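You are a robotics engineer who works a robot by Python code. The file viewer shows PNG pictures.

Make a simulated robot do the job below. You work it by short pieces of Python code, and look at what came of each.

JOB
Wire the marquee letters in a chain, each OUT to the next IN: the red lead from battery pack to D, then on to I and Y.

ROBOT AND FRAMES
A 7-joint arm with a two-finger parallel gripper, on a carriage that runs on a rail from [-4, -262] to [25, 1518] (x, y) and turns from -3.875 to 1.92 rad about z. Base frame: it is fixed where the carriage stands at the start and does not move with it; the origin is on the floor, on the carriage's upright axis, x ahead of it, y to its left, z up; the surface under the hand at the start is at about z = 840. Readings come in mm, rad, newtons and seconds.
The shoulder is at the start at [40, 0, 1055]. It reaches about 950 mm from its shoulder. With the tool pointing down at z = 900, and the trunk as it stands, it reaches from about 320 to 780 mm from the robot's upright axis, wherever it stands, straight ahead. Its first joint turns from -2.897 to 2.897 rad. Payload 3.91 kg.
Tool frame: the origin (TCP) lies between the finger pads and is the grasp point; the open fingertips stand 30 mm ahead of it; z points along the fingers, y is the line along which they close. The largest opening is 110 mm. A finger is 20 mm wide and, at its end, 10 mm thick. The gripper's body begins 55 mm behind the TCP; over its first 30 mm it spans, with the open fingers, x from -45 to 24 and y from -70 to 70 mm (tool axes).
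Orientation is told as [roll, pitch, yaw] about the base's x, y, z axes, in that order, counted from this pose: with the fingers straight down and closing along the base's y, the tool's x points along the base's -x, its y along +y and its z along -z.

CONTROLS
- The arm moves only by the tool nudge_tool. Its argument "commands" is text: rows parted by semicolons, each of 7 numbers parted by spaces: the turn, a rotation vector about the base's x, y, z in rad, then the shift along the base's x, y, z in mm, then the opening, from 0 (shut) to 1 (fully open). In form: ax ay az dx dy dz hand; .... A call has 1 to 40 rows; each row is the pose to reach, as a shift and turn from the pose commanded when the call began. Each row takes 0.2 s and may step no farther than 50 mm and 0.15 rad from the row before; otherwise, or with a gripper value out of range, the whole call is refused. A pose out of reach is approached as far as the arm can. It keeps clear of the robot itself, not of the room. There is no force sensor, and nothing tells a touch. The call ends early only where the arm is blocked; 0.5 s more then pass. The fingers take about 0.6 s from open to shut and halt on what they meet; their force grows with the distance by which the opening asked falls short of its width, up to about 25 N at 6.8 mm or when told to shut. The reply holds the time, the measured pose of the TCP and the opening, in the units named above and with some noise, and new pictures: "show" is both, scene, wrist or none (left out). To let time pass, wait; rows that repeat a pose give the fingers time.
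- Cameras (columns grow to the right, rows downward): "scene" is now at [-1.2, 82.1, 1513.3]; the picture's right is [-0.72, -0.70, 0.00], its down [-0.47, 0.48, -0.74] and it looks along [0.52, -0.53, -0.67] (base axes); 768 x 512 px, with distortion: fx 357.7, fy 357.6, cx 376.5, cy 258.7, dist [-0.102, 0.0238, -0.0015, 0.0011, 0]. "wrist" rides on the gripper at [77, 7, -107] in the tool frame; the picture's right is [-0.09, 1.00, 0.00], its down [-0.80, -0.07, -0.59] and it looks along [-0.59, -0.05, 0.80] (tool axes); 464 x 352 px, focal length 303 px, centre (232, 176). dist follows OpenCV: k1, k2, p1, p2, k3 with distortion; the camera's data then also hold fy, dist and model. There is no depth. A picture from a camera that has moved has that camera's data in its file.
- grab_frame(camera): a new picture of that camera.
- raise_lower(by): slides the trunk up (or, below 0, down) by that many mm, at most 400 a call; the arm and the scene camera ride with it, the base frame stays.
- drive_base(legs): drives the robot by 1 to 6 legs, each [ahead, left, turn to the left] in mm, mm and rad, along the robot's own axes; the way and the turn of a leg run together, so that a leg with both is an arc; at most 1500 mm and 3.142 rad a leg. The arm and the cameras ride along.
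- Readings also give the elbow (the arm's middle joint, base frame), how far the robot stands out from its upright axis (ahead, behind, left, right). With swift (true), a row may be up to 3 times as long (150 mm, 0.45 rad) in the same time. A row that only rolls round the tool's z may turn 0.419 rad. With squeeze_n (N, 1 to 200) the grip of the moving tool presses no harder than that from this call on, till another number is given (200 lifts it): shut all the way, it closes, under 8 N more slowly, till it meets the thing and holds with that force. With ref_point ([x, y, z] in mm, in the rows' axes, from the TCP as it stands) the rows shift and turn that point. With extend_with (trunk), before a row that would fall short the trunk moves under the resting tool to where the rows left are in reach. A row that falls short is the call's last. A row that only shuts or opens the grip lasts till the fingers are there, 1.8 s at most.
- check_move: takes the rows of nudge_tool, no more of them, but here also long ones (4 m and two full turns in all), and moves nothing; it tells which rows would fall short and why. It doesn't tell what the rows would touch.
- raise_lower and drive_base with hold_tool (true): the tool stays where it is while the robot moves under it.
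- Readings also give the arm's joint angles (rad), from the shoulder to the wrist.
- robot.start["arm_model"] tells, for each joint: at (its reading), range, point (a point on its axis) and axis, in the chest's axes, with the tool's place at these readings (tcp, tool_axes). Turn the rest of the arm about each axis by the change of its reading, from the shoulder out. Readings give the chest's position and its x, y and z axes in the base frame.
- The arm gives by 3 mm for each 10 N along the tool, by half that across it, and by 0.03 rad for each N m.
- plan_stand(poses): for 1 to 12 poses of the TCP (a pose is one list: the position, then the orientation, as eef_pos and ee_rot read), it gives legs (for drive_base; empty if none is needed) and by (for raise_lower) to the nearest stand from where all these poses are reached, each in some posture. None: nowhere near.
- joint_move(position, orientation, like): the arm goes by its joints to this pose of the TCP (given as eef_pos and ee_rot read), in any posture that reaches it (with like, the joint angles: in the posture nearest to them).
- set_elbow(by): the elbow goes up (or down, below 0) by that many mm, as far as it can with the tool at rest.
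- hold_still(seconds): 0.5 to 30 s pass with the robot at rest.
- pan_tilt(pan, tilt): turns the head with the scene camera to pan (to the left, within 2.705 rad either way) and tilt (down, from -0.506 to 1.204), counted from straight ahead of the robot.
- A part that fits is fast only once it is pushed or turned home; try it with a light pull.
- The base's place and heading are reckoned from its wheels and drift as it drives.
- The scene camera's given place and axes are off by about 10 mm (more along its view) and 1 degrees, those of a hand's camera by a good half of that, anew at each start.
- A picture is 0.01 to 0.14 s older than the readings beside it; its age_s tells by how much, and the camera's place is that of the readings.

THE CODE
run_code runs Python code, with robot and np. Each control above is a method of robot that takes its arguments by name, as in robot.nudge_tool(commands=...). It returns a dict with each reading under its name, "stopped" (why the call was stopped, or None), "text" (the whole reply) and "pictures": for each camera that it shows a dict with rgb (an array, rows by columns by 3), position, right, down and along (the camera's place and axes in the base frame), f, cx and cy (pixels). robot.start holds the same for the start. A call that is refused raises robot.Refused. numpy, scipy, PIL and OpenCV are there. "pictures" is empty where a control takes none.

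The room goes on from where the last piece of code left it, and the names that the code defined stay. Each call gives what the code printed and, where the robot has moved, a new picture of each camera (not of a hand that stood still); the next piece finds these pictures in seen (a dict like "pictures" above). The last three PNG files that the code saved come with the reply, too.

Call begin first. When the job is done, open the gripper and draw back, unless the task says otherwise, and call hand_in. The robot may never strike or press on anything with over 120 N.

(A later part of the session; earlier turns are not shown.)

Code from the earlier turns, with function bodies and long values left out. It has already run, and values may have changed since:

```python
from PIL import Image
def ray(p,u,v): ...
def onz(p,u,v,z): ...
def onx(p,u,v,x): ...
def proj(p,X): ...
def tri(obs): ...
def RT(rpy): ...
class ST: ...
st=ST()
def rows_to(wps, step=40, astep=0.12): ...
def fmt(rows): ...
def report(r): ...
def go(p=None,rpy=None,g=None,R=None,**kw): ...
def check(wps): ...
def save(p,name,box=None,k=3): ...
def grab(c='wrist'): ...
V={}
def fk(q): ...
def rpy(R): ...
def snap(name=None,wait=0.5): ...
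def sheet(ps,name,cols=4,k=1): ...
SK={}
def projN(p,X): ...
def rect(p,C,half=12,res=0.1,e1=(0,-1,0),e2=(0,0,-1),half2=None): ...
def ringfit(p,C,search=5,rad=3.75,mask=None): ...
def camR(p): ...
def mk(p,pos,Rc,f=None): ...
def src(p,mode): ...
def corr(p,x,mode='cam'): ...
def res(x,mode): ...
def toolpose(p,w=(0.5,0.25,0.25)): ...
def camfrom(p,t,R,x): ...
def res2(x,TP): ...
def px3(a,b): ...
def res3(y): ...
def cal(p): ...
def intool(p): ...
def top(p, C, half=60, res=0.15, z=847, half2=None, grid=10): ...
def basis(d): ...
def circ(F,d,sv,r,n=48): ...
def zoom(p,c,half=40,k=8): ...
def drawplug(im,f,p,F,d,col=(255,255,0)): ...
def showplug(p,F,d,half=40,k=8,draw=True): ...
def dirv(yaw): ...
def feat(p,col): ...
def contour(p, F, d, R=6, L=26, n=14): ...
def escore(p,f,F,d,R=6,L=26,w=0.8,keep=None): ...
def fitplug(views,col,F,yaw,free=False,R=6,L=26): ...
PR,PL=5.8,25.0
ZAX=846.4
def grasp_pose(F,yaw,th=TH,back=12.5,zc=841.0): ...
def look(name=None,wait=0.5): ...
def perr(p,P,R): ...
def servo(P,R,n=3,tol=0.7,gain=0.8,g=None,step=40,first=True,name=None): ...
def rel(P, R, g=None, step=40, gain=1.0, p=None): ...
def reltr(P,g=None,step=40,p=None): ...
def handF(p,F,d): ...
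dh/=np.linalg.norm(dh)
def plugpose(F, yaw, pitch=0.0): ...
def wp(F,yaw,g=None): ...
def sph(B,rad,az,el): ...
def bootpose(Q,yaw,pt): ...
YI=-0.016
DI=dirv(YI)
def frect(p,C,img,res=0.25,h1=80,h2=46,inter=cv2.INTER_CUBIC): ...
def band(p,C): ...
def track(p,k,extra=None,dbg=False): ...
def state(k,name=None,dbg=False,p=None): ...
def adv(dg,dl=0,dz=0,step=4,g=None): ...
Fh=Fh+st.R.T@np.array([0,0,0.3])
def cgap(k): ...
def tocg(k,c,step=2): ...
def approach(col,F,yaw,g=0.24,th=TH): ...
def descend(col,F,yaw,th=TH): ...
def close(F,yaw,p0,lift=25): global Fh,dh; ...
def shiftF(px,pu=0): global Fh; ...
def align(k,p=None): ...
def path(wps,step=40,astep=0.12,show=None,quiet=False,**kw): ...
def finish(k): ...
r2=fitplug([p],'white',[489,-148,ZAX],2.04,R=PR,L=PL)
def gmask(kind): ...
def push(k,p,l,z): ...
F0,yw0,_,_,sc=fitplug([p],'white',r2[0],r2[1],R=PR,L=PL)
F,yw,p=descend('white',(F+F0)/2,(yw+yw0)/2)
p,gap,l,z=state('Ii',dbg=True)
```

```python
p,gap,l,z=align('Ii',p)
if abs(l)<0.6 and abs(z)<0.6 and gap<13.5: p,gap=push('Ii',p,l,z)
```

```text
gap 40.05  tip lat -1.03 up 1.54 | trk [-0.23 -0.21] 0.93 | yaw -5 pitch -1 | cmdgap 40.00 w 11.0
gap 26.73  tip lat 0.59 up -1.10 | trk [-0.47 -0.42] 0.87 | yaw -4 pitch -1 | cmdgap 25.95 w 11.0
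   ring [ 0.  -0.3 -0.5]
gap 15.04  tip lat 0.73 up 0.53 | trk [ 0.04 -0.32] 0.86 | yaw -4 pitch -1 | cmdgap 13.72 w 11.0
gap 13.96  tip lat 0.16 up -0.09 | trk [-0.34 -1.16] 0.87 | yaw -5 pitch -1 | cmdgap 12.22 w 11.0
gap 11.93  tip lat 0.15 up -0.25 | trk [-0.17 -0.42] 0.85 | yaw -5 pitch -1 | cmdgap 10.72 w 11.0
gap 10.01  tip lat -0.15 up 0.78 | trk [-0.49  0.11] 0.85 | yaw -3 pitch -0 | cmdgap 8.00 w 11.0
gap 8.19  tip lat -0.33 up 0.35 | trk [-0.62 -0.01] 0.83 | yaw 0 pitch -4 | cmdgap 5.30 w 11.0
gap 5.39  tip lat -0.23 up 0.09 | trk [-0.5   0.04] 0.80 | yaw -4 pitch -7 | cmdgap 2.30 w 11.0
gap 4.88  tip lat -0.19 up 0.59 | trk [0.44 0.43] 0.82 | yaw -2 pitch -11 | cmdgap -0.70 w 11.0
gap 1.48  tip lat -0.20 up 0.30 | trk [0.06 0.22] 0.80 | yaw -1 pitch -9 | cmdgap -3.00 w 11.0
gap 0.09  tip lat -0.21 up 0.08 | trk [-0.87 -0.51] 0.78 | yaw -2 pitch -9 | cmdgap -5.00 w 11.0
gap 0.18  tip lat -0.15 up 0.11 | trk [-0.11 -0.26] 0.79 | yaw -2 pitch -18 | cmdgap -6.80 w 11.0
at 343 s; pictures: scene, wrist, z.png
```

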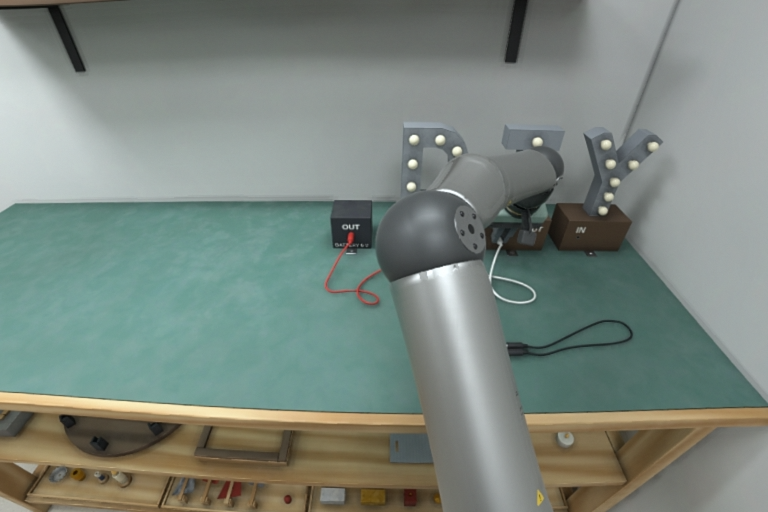

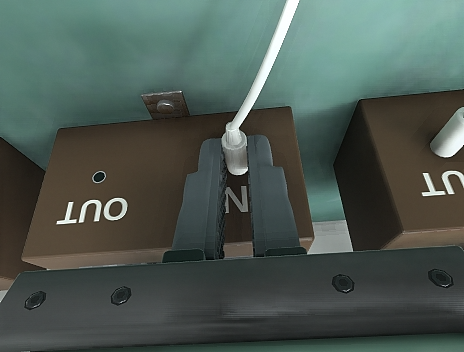

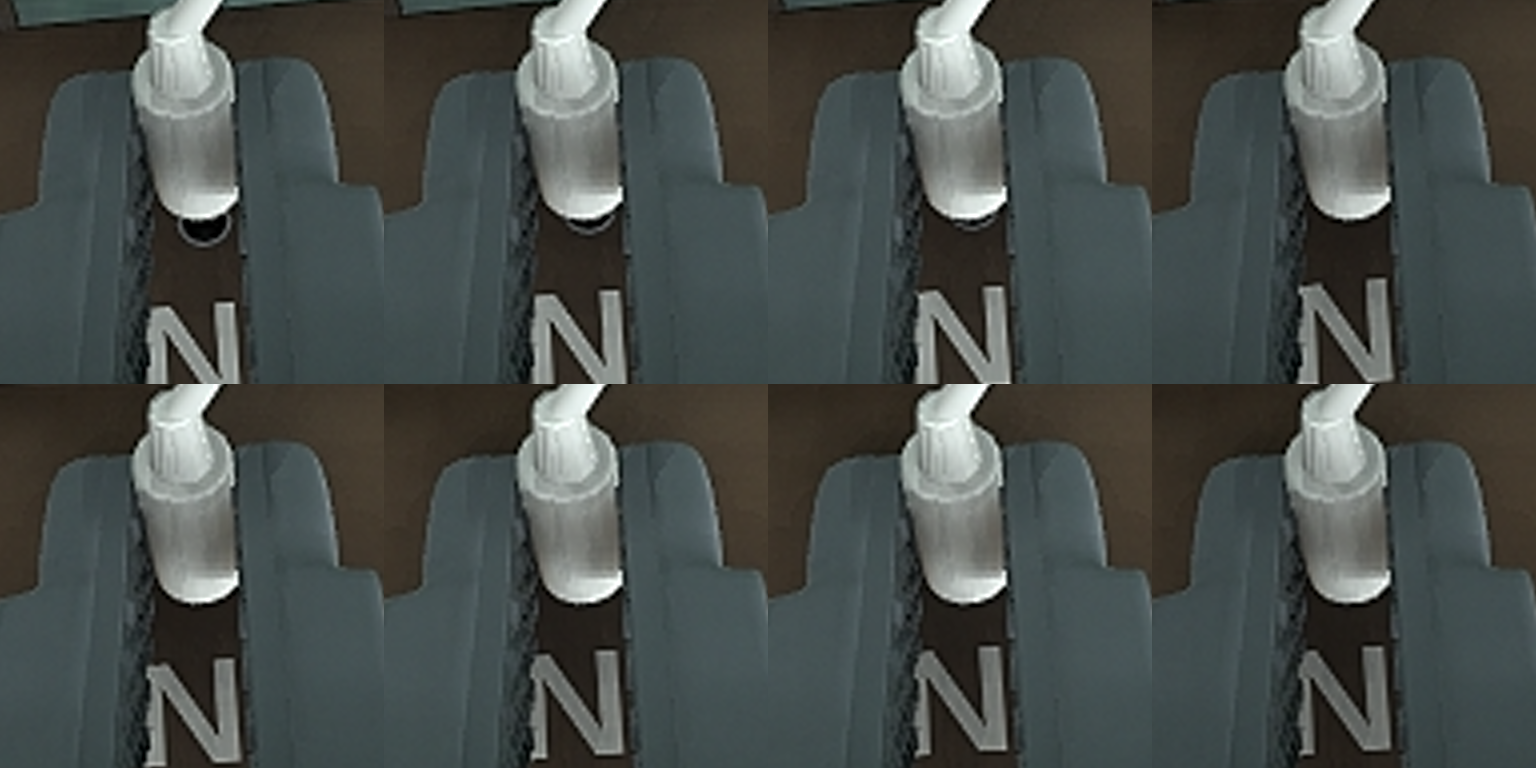

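```python
finish('Ii')
Rv=RT([0,0,1.9])
check([([480,-400,950],RT([0,0,0.9]),None),([436,-430,900],Rv,None)])
go([480,-400,950],[0,0,0.9],g=0.12,step=25,astep=0.1)
go([436,-430,905],R=Rv,step=15,astep=0.1)
p=look();rel([436,-430,890],Rv,step=10);p=look('cab')
Image.fromarray(top(p,(430,-430),50,0.14,842.3)).save('z0.png');print(p['t'],p['q'])
```

```text
gap 0.44  tip lat -0.09 up 0.42 | trk [ 0.02 -0.34] 0.80 | yaw -2 pitch 7 | cmdgap 1.20 w 11.0
gap -0.03  tip lat -0.12 up 0.02 | trk [-0.21  0.21] 0.79 | yaw -2 pitch -16 | cmdgap -6.00 w 10.9
gap 0.47  tip lat -0.02 up 0.41 | trk [-0.6   0.28] 0.80 | yaw -5 pitch 2 | cmdgap -1.00 w 10.9
t 351.2 pos [615.0, -352.0, 970.0] rot [0.0, -0.458, -0.02] w 65.5 stopped None | cmd [ 617.67 -352.72  970.02] | q [-0.628, 0.618, -1.293, 1.599, 0.939, 1.058, -0.826]
every row is in reach
t 353.9 pos [480.1, -400.3, 950.6] rot [0.002, -0.002, 0.898] w 12.6 stopped None | cmd [ 480. -400.  950.] | q [-0.557, 0.469, -1.232, 1.698, 0.459, 1.307, -1.665]
t 356.3 pos [435.5, -430.5, 905.9] rot [-0.002, -0.003, 1.899] w 12.6 stopped None | cmd [ 436. -430.  905.] | q [-0.382, 0.325, -1.012, 1.876, 0.309, 1.112, -2.644]
[ 436.41 -430.28  889.41] [-0.36  0.35 -0.99  1.9   0.33  1.07 -2.66]
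at 358 s; pictures: scene, wrist, z.png, z0.png
```

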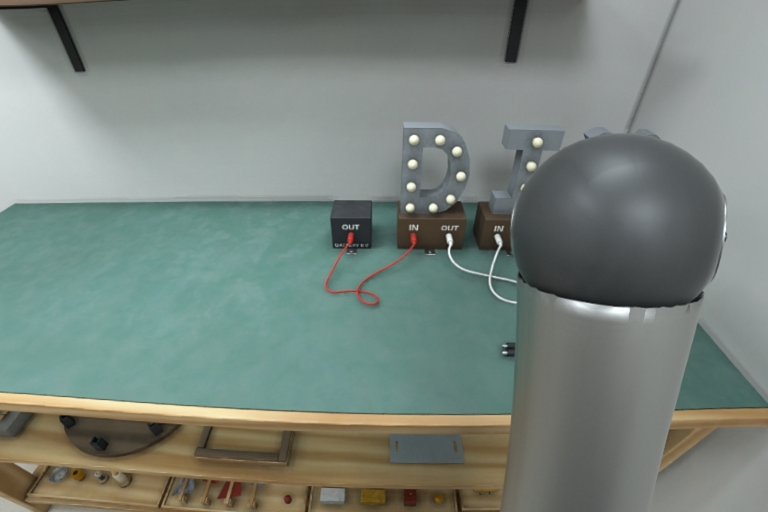

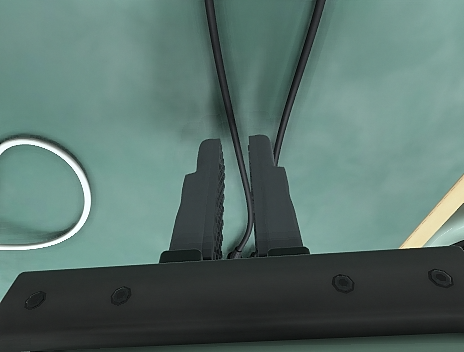

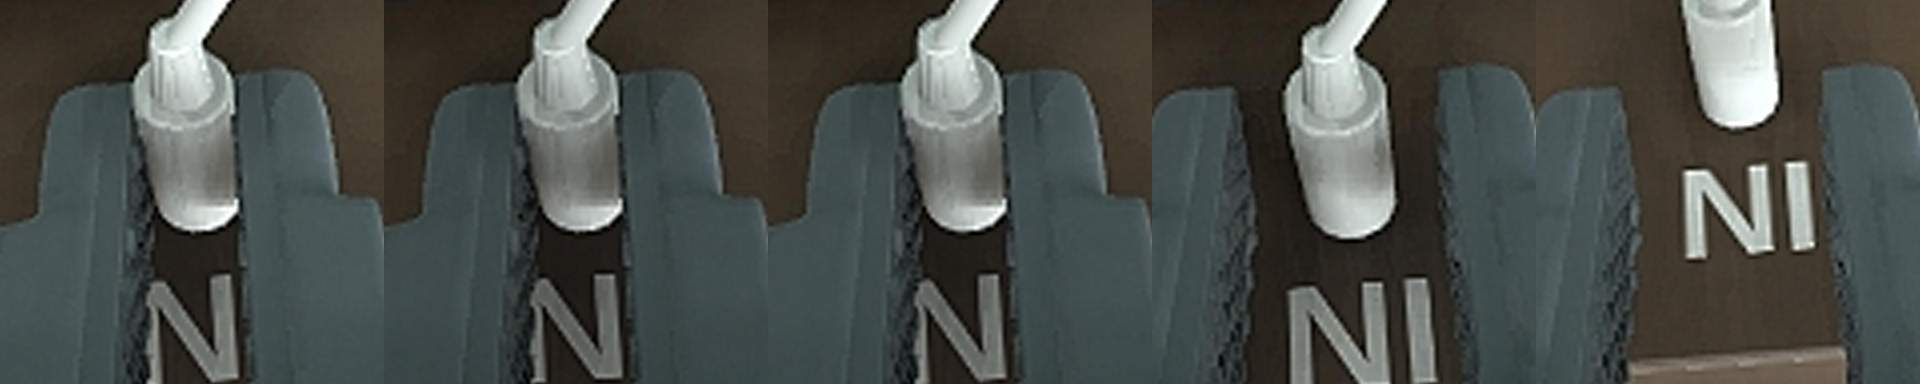

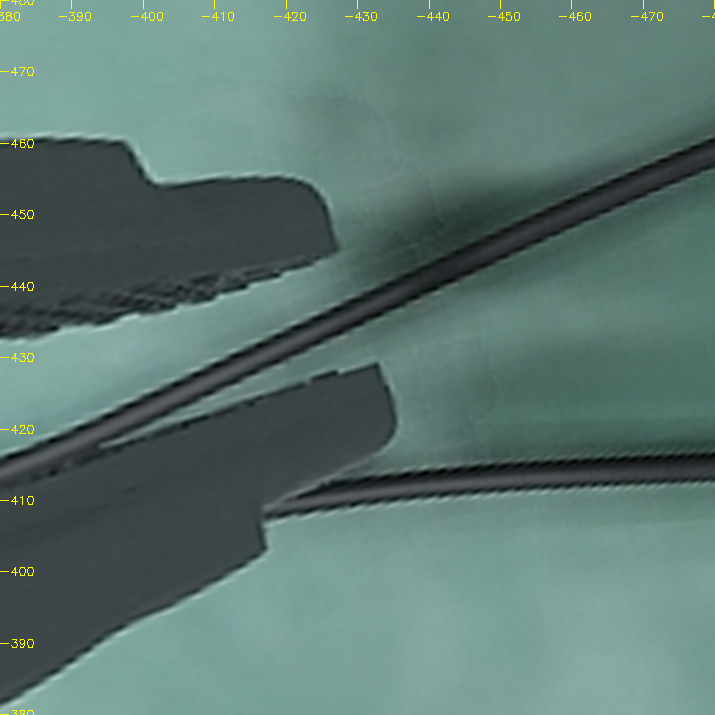

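```python
G=np.array([436.6,-430,871.2])
rel(G+[0,0,4],Rv,step=8);p=look();reltr(G,step=4)
for i in range(3):
    p=look();e,a=perr(p,G,Rv);print(e,a*1000)
    if abs(e[2])<0.6: break
    go(st.p+0.7*e,quiet=True)
go(g=0.0,squeeze_n=12);p1=look()
go(st.p+[0,0,6],step=6,quiet=True)
go(st.p+[28,4,0],R=RT([0,0,1.6]),step=5,astep=0.05);p2=look()
sheet([p1,p2],'z.png',2,2)
```

```text
[-0.73 -0.31  0.4 ] [-3.04 -0.52 -4.78]
t 361.9 pos [437.2, -428.7, 870.5] rot [-0.001, -0.003, 1.898] w 3.6 stopped None | cmd [ 438.15 -429.29  870.56] | q [-0.335, 0.374, -0.963, 1.92, 0.36, 1.031, -2.681]
t 365.0 pos [465.1, -426.5, 877.0] rot [0.002, -0.001, 1.602] w 3.6 stopped None | cmd [ 466.15 -425.29  876.56] | q [-0.363, 0.457, -1.007, 1.833, 0.435, 1.096, -2.405]
at 366 s; pictures: scene, wrist, z.png
```

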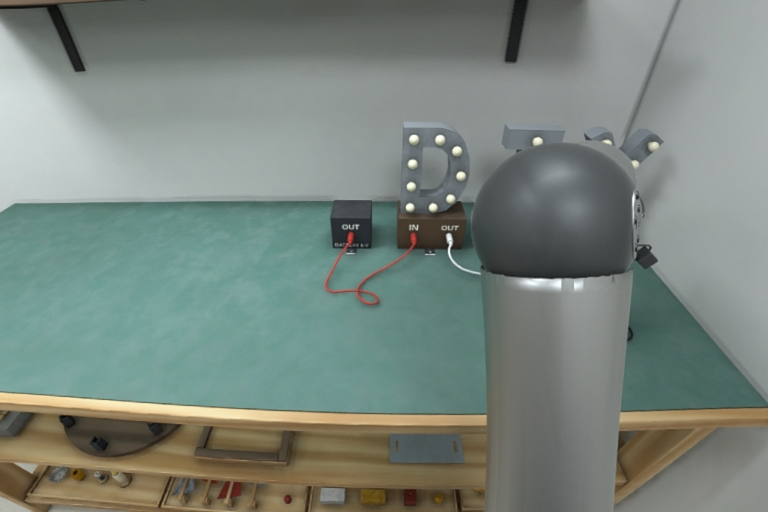

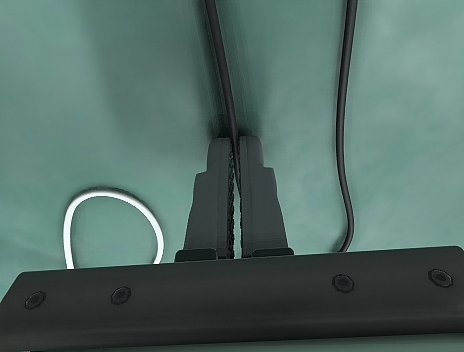

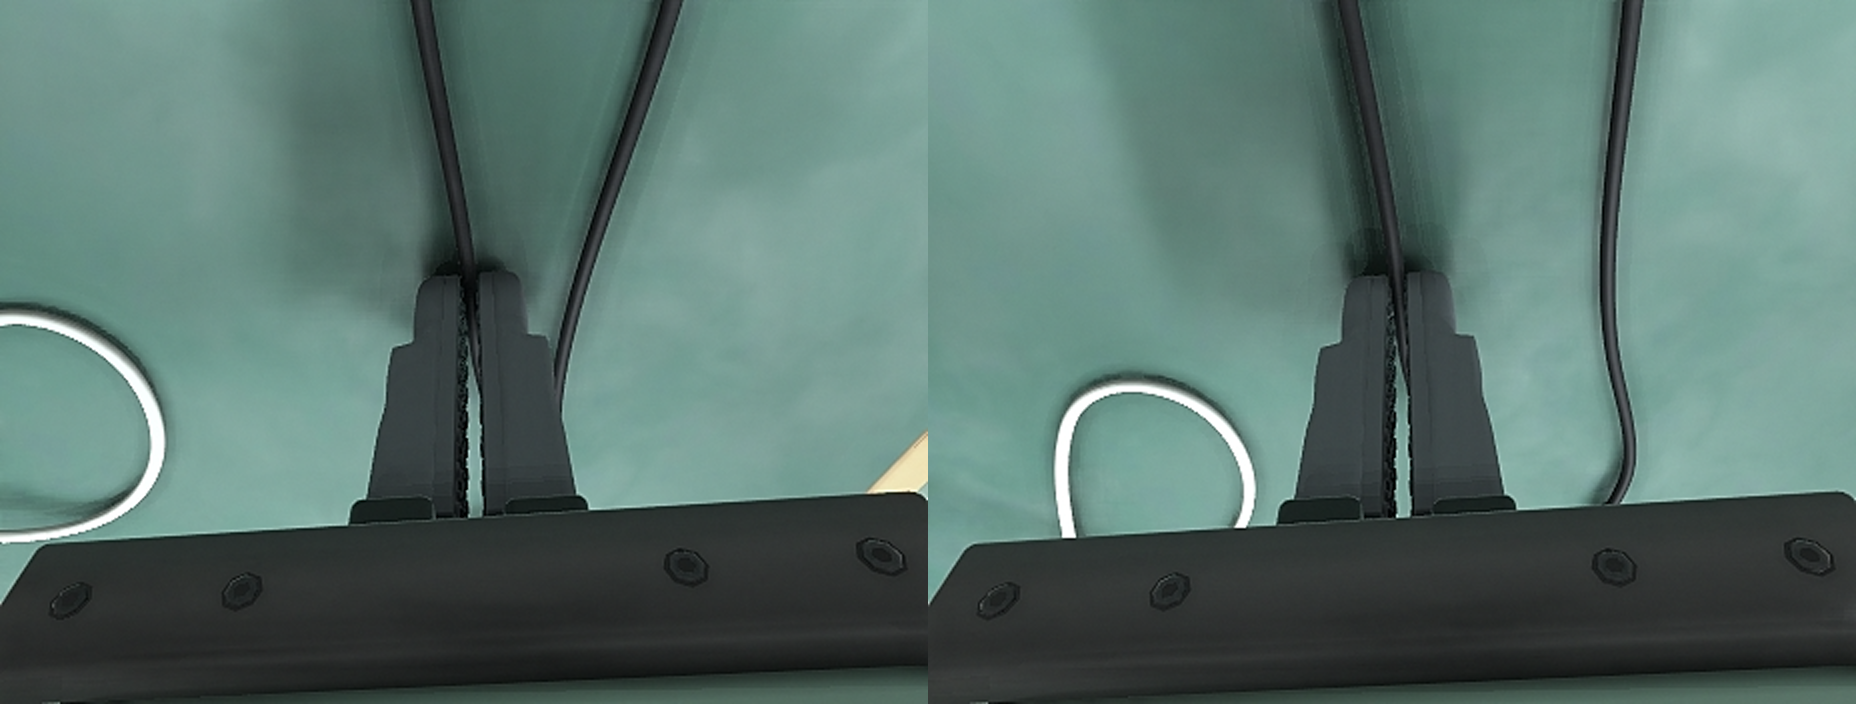

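```python
go(st.p+[0,0,-4.5],quiet=True,step=4)
go(g=0.14,squeeze_n=200,quiet=True)
go(st.p+[0,0,45],step=15,quiet=True)
go([470,-340,945],[0,0.1,0.15],g=0.7,step=25,astep=0.1);p=look('o6')
Image.fromarray(top(p,(445,-350),90,0.16,ZAX,half2=70,grid=10)).save('z.png')
```

```text
t 373.3 pos [470.3, -340.3, 944.7] rot [-0.003, 0.099, 0.145] w 77.4 stopped None | cmd [ 470. -340.  945.] | q [-0.798, 0.642, -1.482, 1.74, 0.569, 1.438, -0.937]
at 374 s; pictures: scene, wrist, z.png
```

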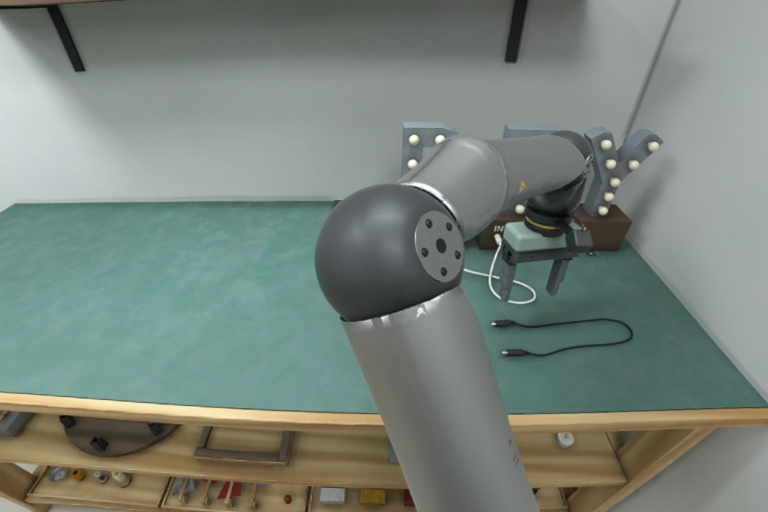

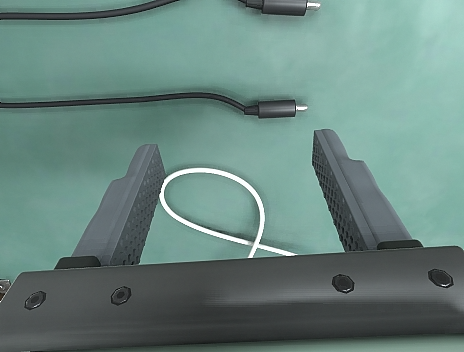

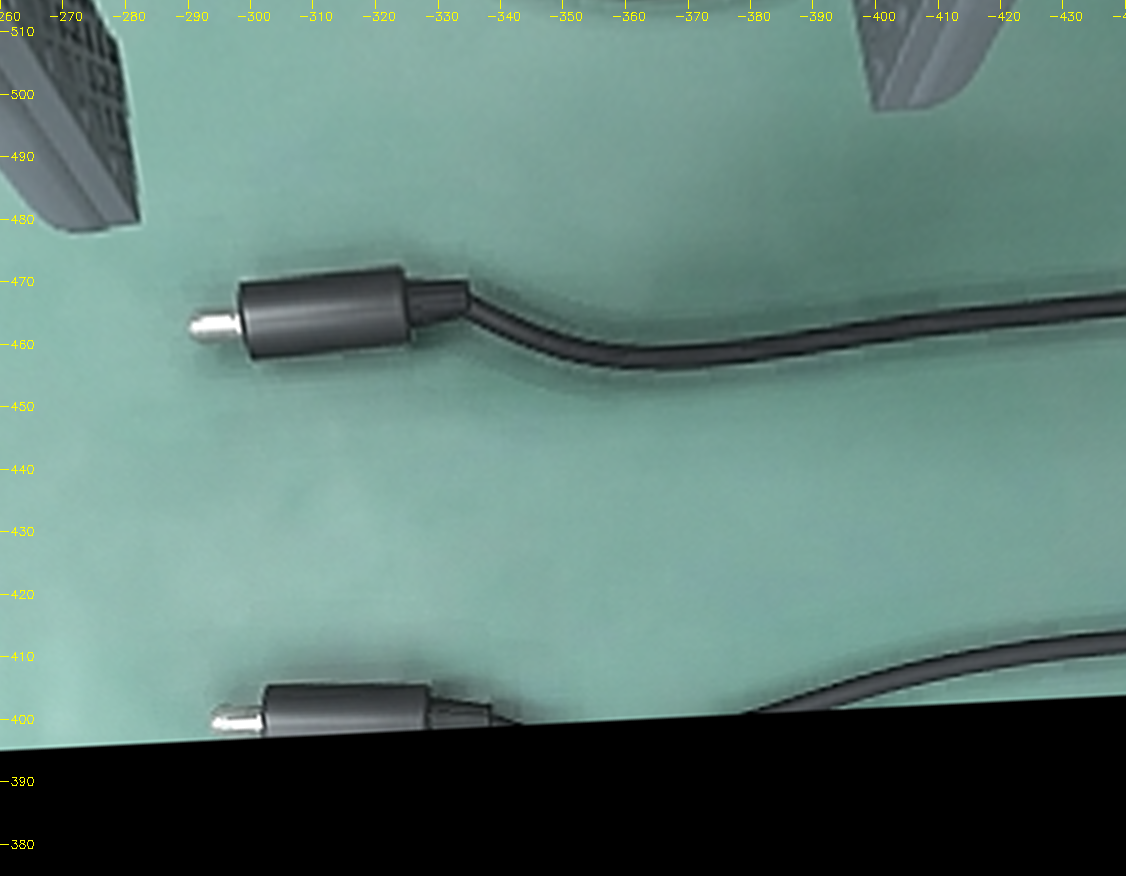

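```python
F0,yw0,_,_,sc=fitplug([p],'black',[463.8,-299.3,ZAX],1.68,R=PR,L=PL);print(F0,yw0,sc)
G,GR=grasp_pose(F0,yw0);check([(G+[0,0,45],GR,None),(G,GR,None)])
F,yw,p=approach('black',F0,yw0)
print(p['q'])
F,yw,p=descend('black',(F+F0)/2,(yw+yw0)/2)
Image.fromarray(showplug(p,F,dirv(yw),60,7)).save('z.png')
```

```text
[ 463.49 -299.53  846.4 ] 1.682157225772572 45.820220947265625
every row is in reach
hover fit [ 462.98 -299.44  846.4 ] 1.6771868858990397 52.36984634399414 delta [-0.51  0.09  0.  ] -0.004970339873532348
[-0.34  0.45 -0.93  1.82  0.7   1.44 -2.52]
(array([ 0.28, -0.84, -0.35]), array([ 0.01,  0.01, -0.01]))
  err [-0.28  0.74 -0.02] [ 6.54  5.6  -6.3 ]
low fit [ 463.95 -300.36  846.4 ] 1.6768442671702102 53.32217025756836
at 382 s; pictures: scene, wrist, z.png
```

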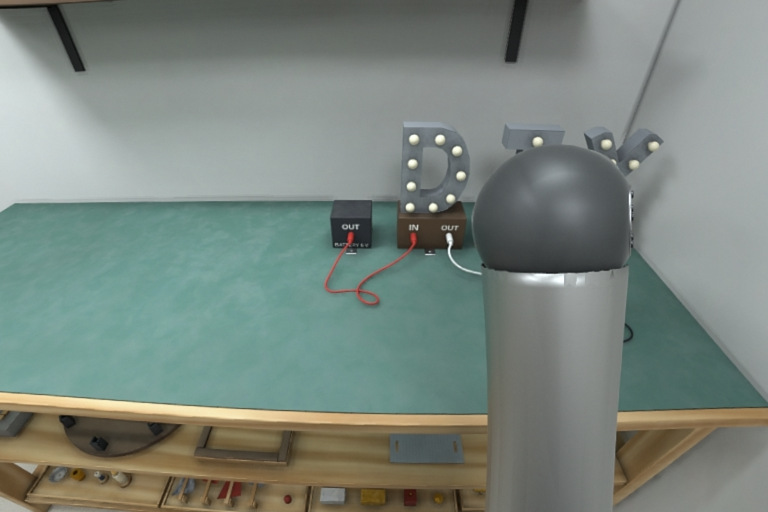

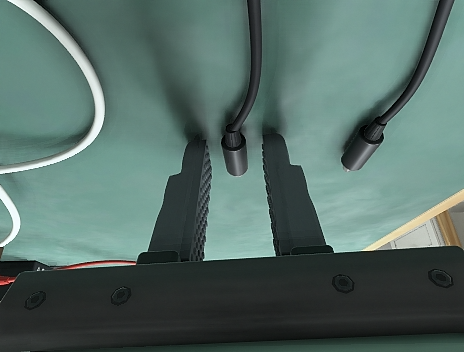

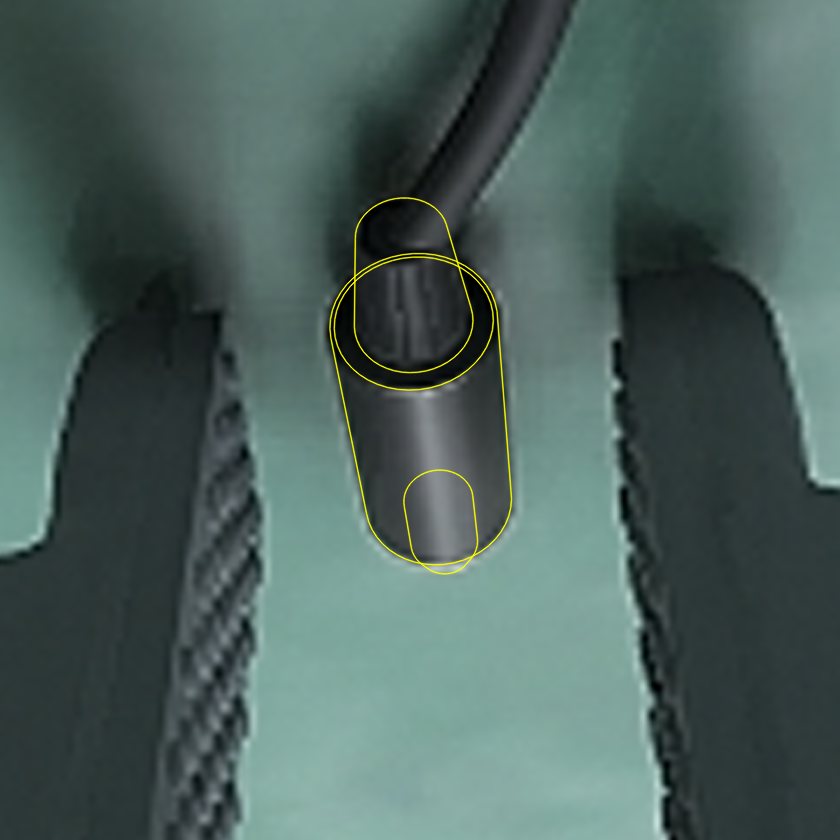

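```python
close(F,yw,p)
```

```text
width 11.3 11.3 moved [ 0. -0. -0.]
[-11.74  -0.46  34.44] [-0.9  -0.01  0.43]
at 385 s; pictures: scene, wrist, z.png
```

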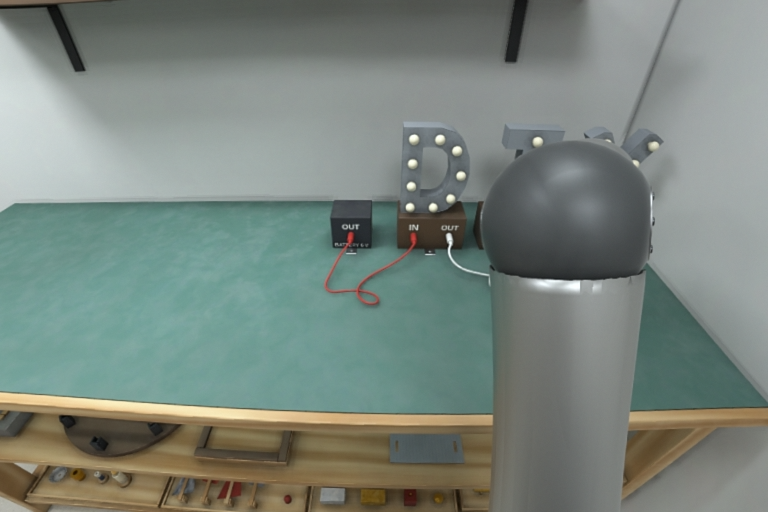

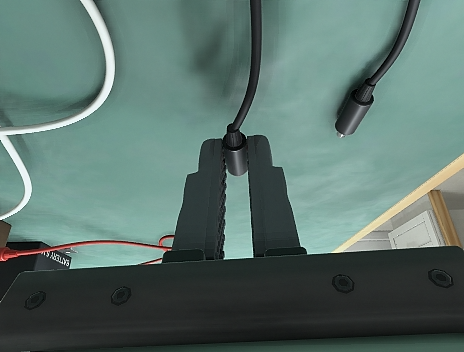

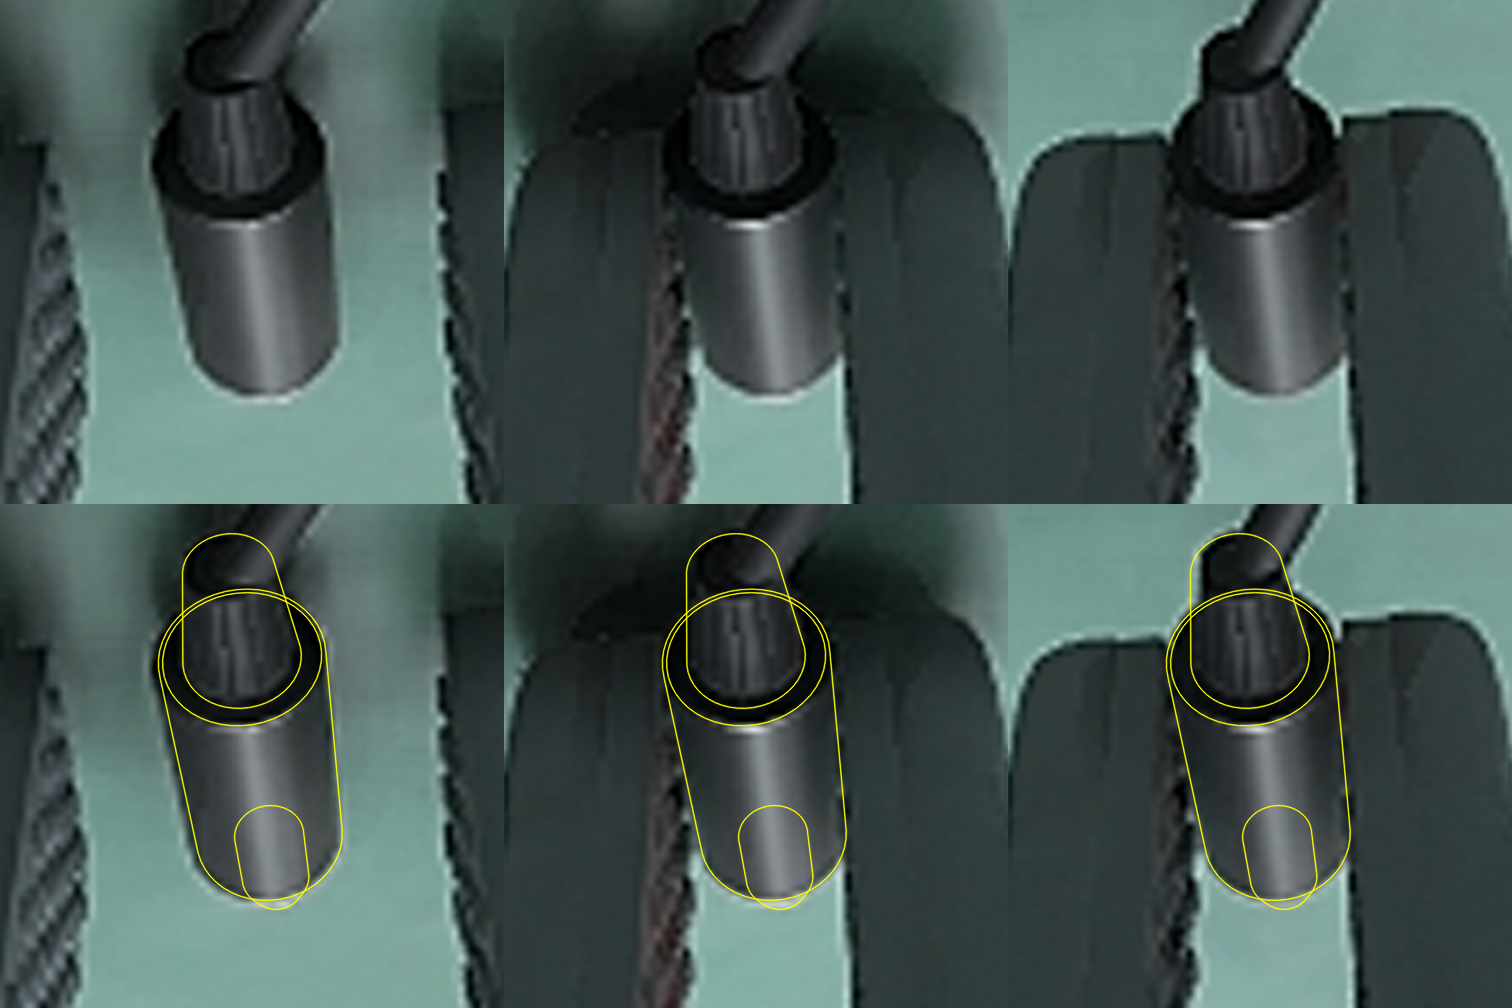

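```python
path([wp([480,-340,935],1.3),wp([545,-410,940],0.6),wp([620,-432,905],0.0),wp(SK['Io']-40*DI,YI)],step=18,astep=0.08)
p,gap,l,z=state('Io',dbg=True);print(ringfit(p,SK['Io'],3)[1:],SK['Io'])
sheet([showplug(intool(q),Fh,dh,36,7,dr) for dr in (True,) for q in (V['lift'],p)],'z.png',2)
```

```text
t 390.8 pos [626.2, -433.0, 906.4] rot [0.001, -0.451, -0.016] w 11.3 stopped None | cmd [ 627.   -432.8   906.11] | q [-0.379, 0.754, -1.203, 1.569, 1.119, 1.065, -1.049]
gap 40.70  tip lat -0.74 up 1.77 | trk [ 0.09 -0.2 ] 0.96 | yaw -1 pitch 4 | cmdgap 40.00 w 11.3
(0.8416361212730408, array([ 692.48, -433.65,  879.95])) [ 692.48 -433.85  880.15]
at 391 s; pictures: scene, wrist, trk.png, z.png
```

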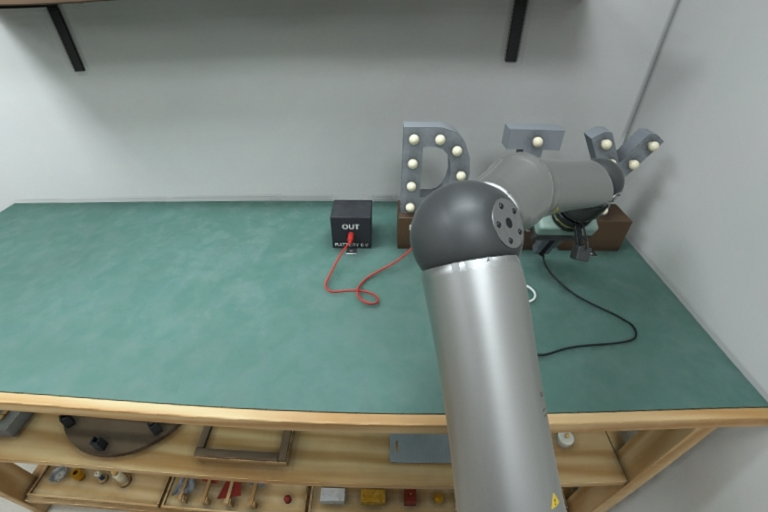

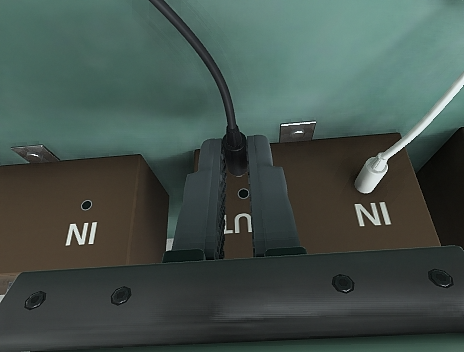

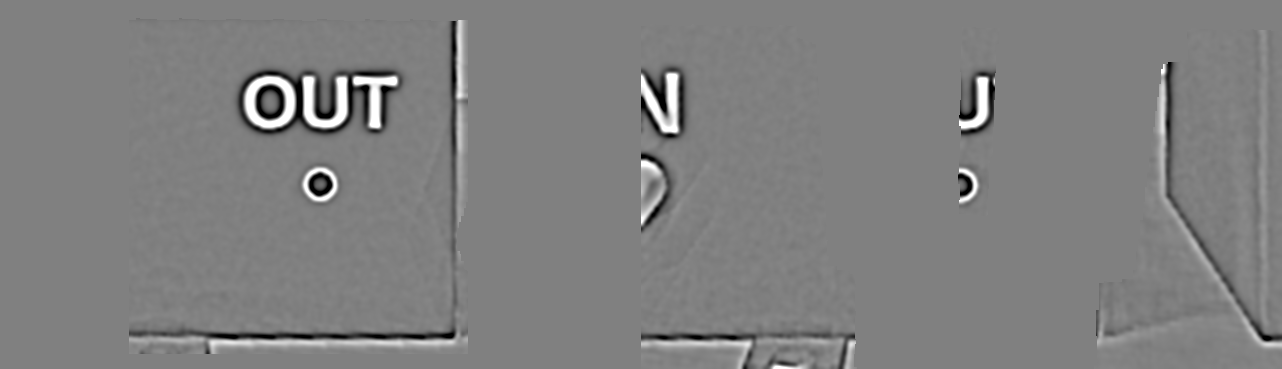

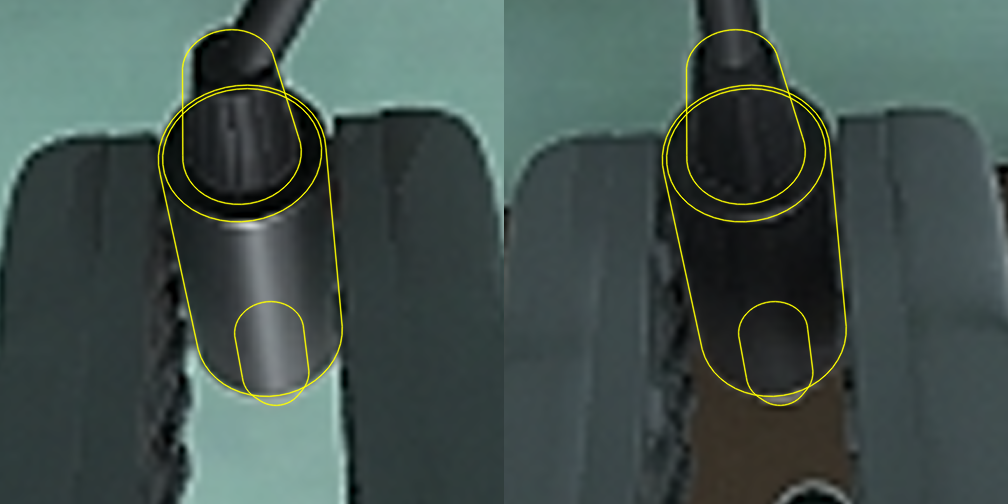

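```python
p,gap,l,z=align('Io',p)
if abs(l)<0.6 and abs(z)<0.6 and gap<13.5: p,gap=push('Io',p,l,z)
```

```text
gap 40.70  tip lat -0.74 up 1.77 | trk [ 0.09 -0.2 ] 0.96 | yaw -1 pitch 4 | cmdgap 40.00 w 11.3
gap 25.60  tip lat 0.22 up -0.44 | trk [0.59 0.04] 0.95 | yaw -1 pitch 4 | cmdgap 25.30 w 11.3
   ring [0.  0.7 0.1]
gap 15.48  tip lat 0.55 up 0.04 | trk [ 0.24 -0.37] 0.92 | yaw -0 pitch 3 | cmdgap 14.20 w 11.3
gap 13.40  tip lat 0.01 up -0.30 | trk [-0.04 -0.4 ] 0.93 | yaw 0 pitch 4 | cmdgap 12.70 w 11.3
gap 12.11  tip lat 0.08 up 0.10 | trk [0.02 0.46] 0.92 | yaw -1 pitch 4 | cmdgap 11.20 w 11.3
gap 9.03  tip lat 0.07 up 0.11 | trk [-0.28  0.97] 0.91 | yaw -2 pitch 5 | cmdgap 8.00 w 11.3
gap 8.15  tip lat 0.02 up 0.42 | trk [ 0.3  -0.27] 0.91 | yaw 2 pitch -0 | cmdgap 5.30 w 11.3
gap 6.26  tip lat 0.00 up 0.02 | trk [0.3  0.21] 0.90 | yaw 3 pitch -0 | cmdgap 2.30 w 11.3
gap 5.23  tip lat -0.00 up 0.41 | trk [-0.14 -0.6 ] 0.88 | yaw 3 pitch -7 | cmdgap -0.70 w 11.3
gap 1.83  tip lat -0.04 up 0.43 | trk [-0.86 -0.23] 0.87 | yaw 1 pitch -6 | cmdgap -3.00 w 11.3
gap 1.07  tip lat -0.04 up 0.37 | trk [ 0.   -0.88] 0.87 | yaw 1 pitch -12 | cmdgap -5.00 w 11.3
gap 0.85  tip lat -0.06 up 0.21 | trk [0.39 0.11] 0.86 | yaw 3 pitch -15 | cmdgap -6.80 w 11.3
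at 406 s; pictures: scene, wrist, z.png
```

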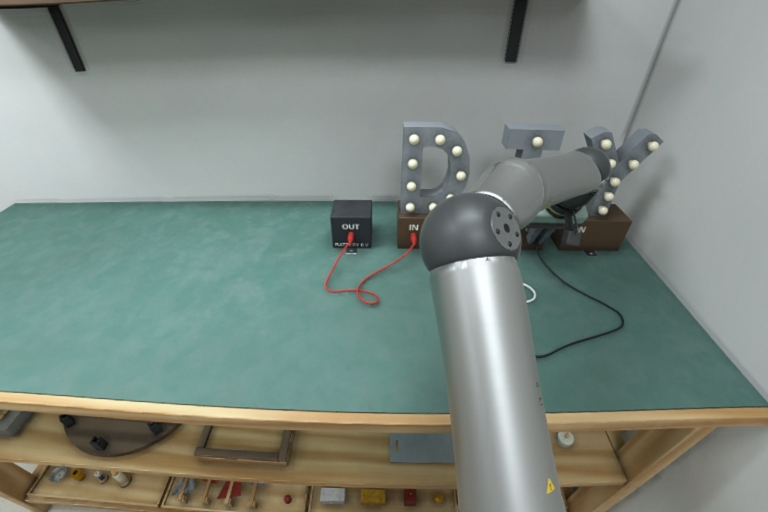

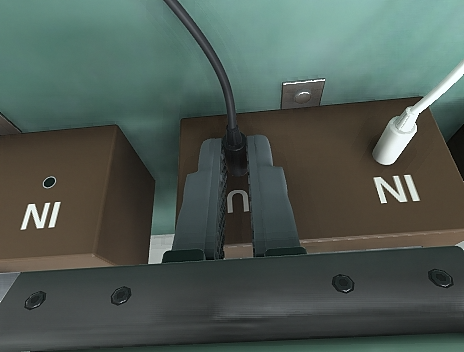

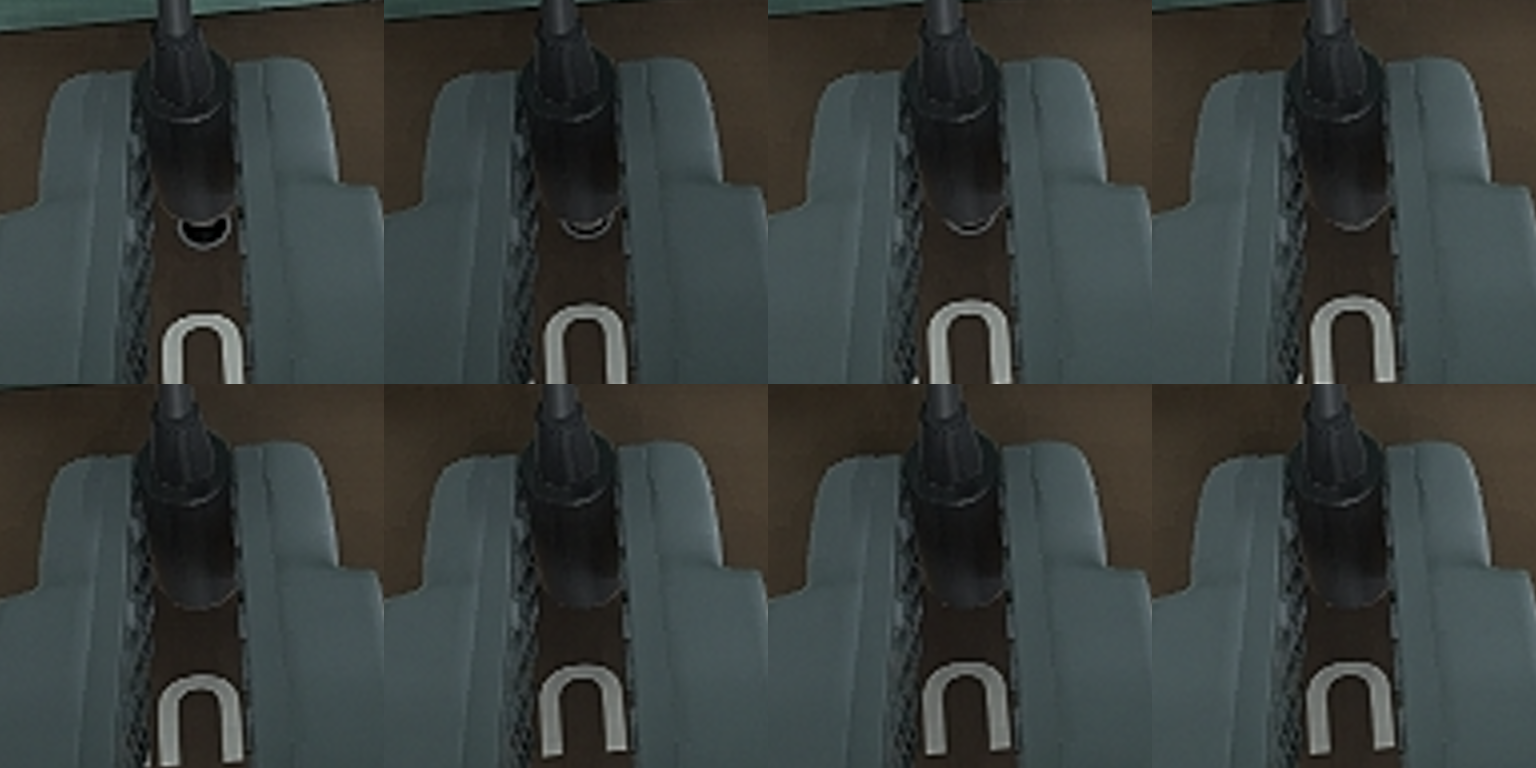

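```python
finish('Io')
go([440,-330,945],[0,0.1,0.15],g=0.7,step=25,astep=0.1);p=look('o7')
Image.fromarray(top(p,(410,-330),70,0.16,ZAX,half2=60,grid=10)).save('z0.png')
```

```text
gap 1.37  tip lat 0.00 up 0.59 | trk [-0.73  0.39] 0.86 | yaw 0 pitch 8 | cmdgap 1.20 w 11.3
gap 0.87  tip lat -0.08 up 0.25 | trk [-0.3  -0.09] 0.87 | yaw 1 pitch -12 | cmdgap -6.00 w 11.3
gap 1.04  tip lat -0.05 up 0.38 | trk [-0.07  0.07] 0.87 | yaw 1 pitch -0 | cmdgap -1.00 w 11.3
t 414.0 pos [616.9, -433.8, 968.2] rot [0.001, -0.446, -0.015] w 66.4 stopped None | cmd [ 616.   -432.51  969.79] | q [-0.403, 0.695, -1.276, 1.494, 1.035, 1.173, -0.972]
t 416.2 pos [438.0, -330.9, 945.3] rot [0.001, 0.093, 0.149] w 77.3 stopped None | cmd [ 440. -330.  945.] | q [-0.929, 0.614, -1.593, 1.848, 0.552, 1.412, -0.955]
at 417 s; pictures: scene, wrist, z.png, z0.png
```

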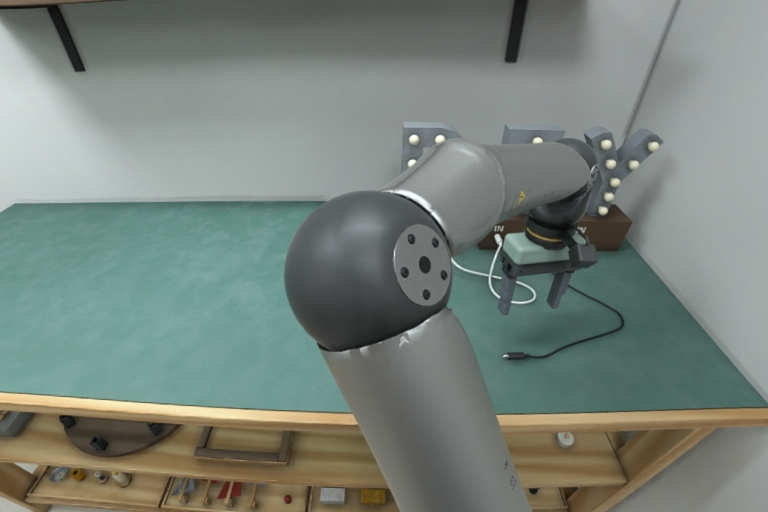

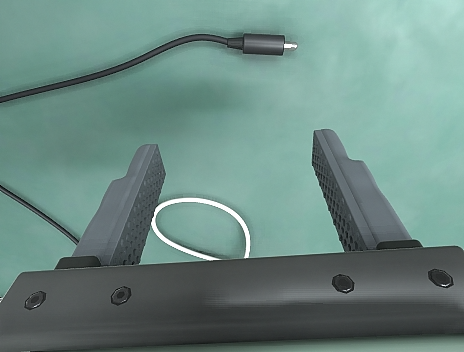

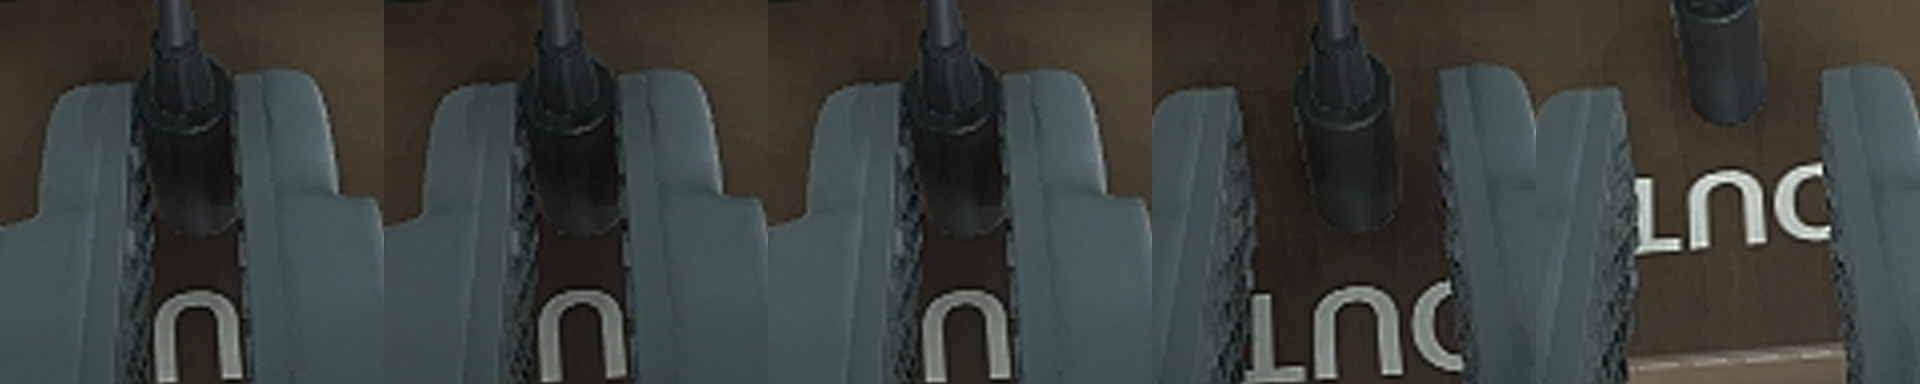

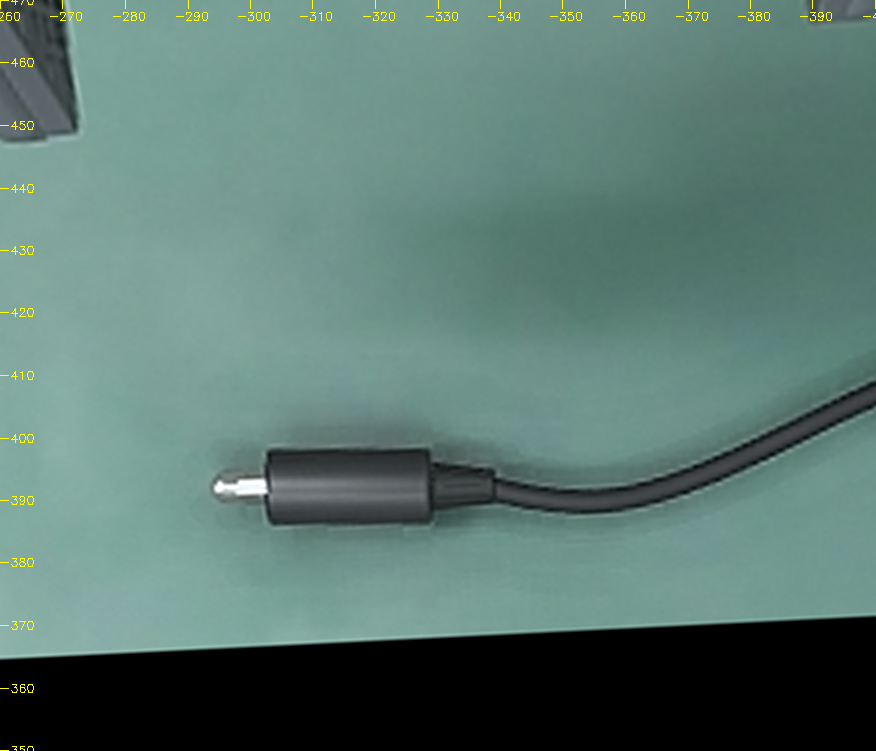

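```python
F0,yw0,_,_,sc=fitplug([p],'black',[392.2,-303,ZAX],1.57,R=PR,L=PL);print(F0,yw0,sc)
G,GR=grasp_pose(F0,yw0);check([(G+[0,0,45],GR,None),(G,GR,None)])
F,yw,p=approach('black',F0,yw0)
F,yw,p=descend('black',(F+F0)/2,(yw+yw0)/2)
close(F,yw,p)
```

```text
[ 392.11 -303.25  846.4 ] 1.5739604161234615 42.455875396728516
every row is in reach
hover fit [ 391.71 -303.39  846.4 ] 1.5695455682003199 56.379066467285156 delta [-0.39 -0.14  0.  ] -0.004414847923141618
(array([ 0.54, -0.04,  0.73]), array([-0.,  0.,  0.]))
  err [1.32 0.08 0.21] [-1.78  4.16  1.82]
  err [-0.26  0.03 -0.12] [-1.53  3.84  2.08]
low fit [ 391.36 -303.87  846.4 ] 1.5721038126967297 53.3825569152832
width 10.7 10.7 moved [-0. -0. -0.]
[-11.09   0.97  34.48] [-0.9   0.    0.44]
at 429 s; pictures: scene, wrist, z.png
```

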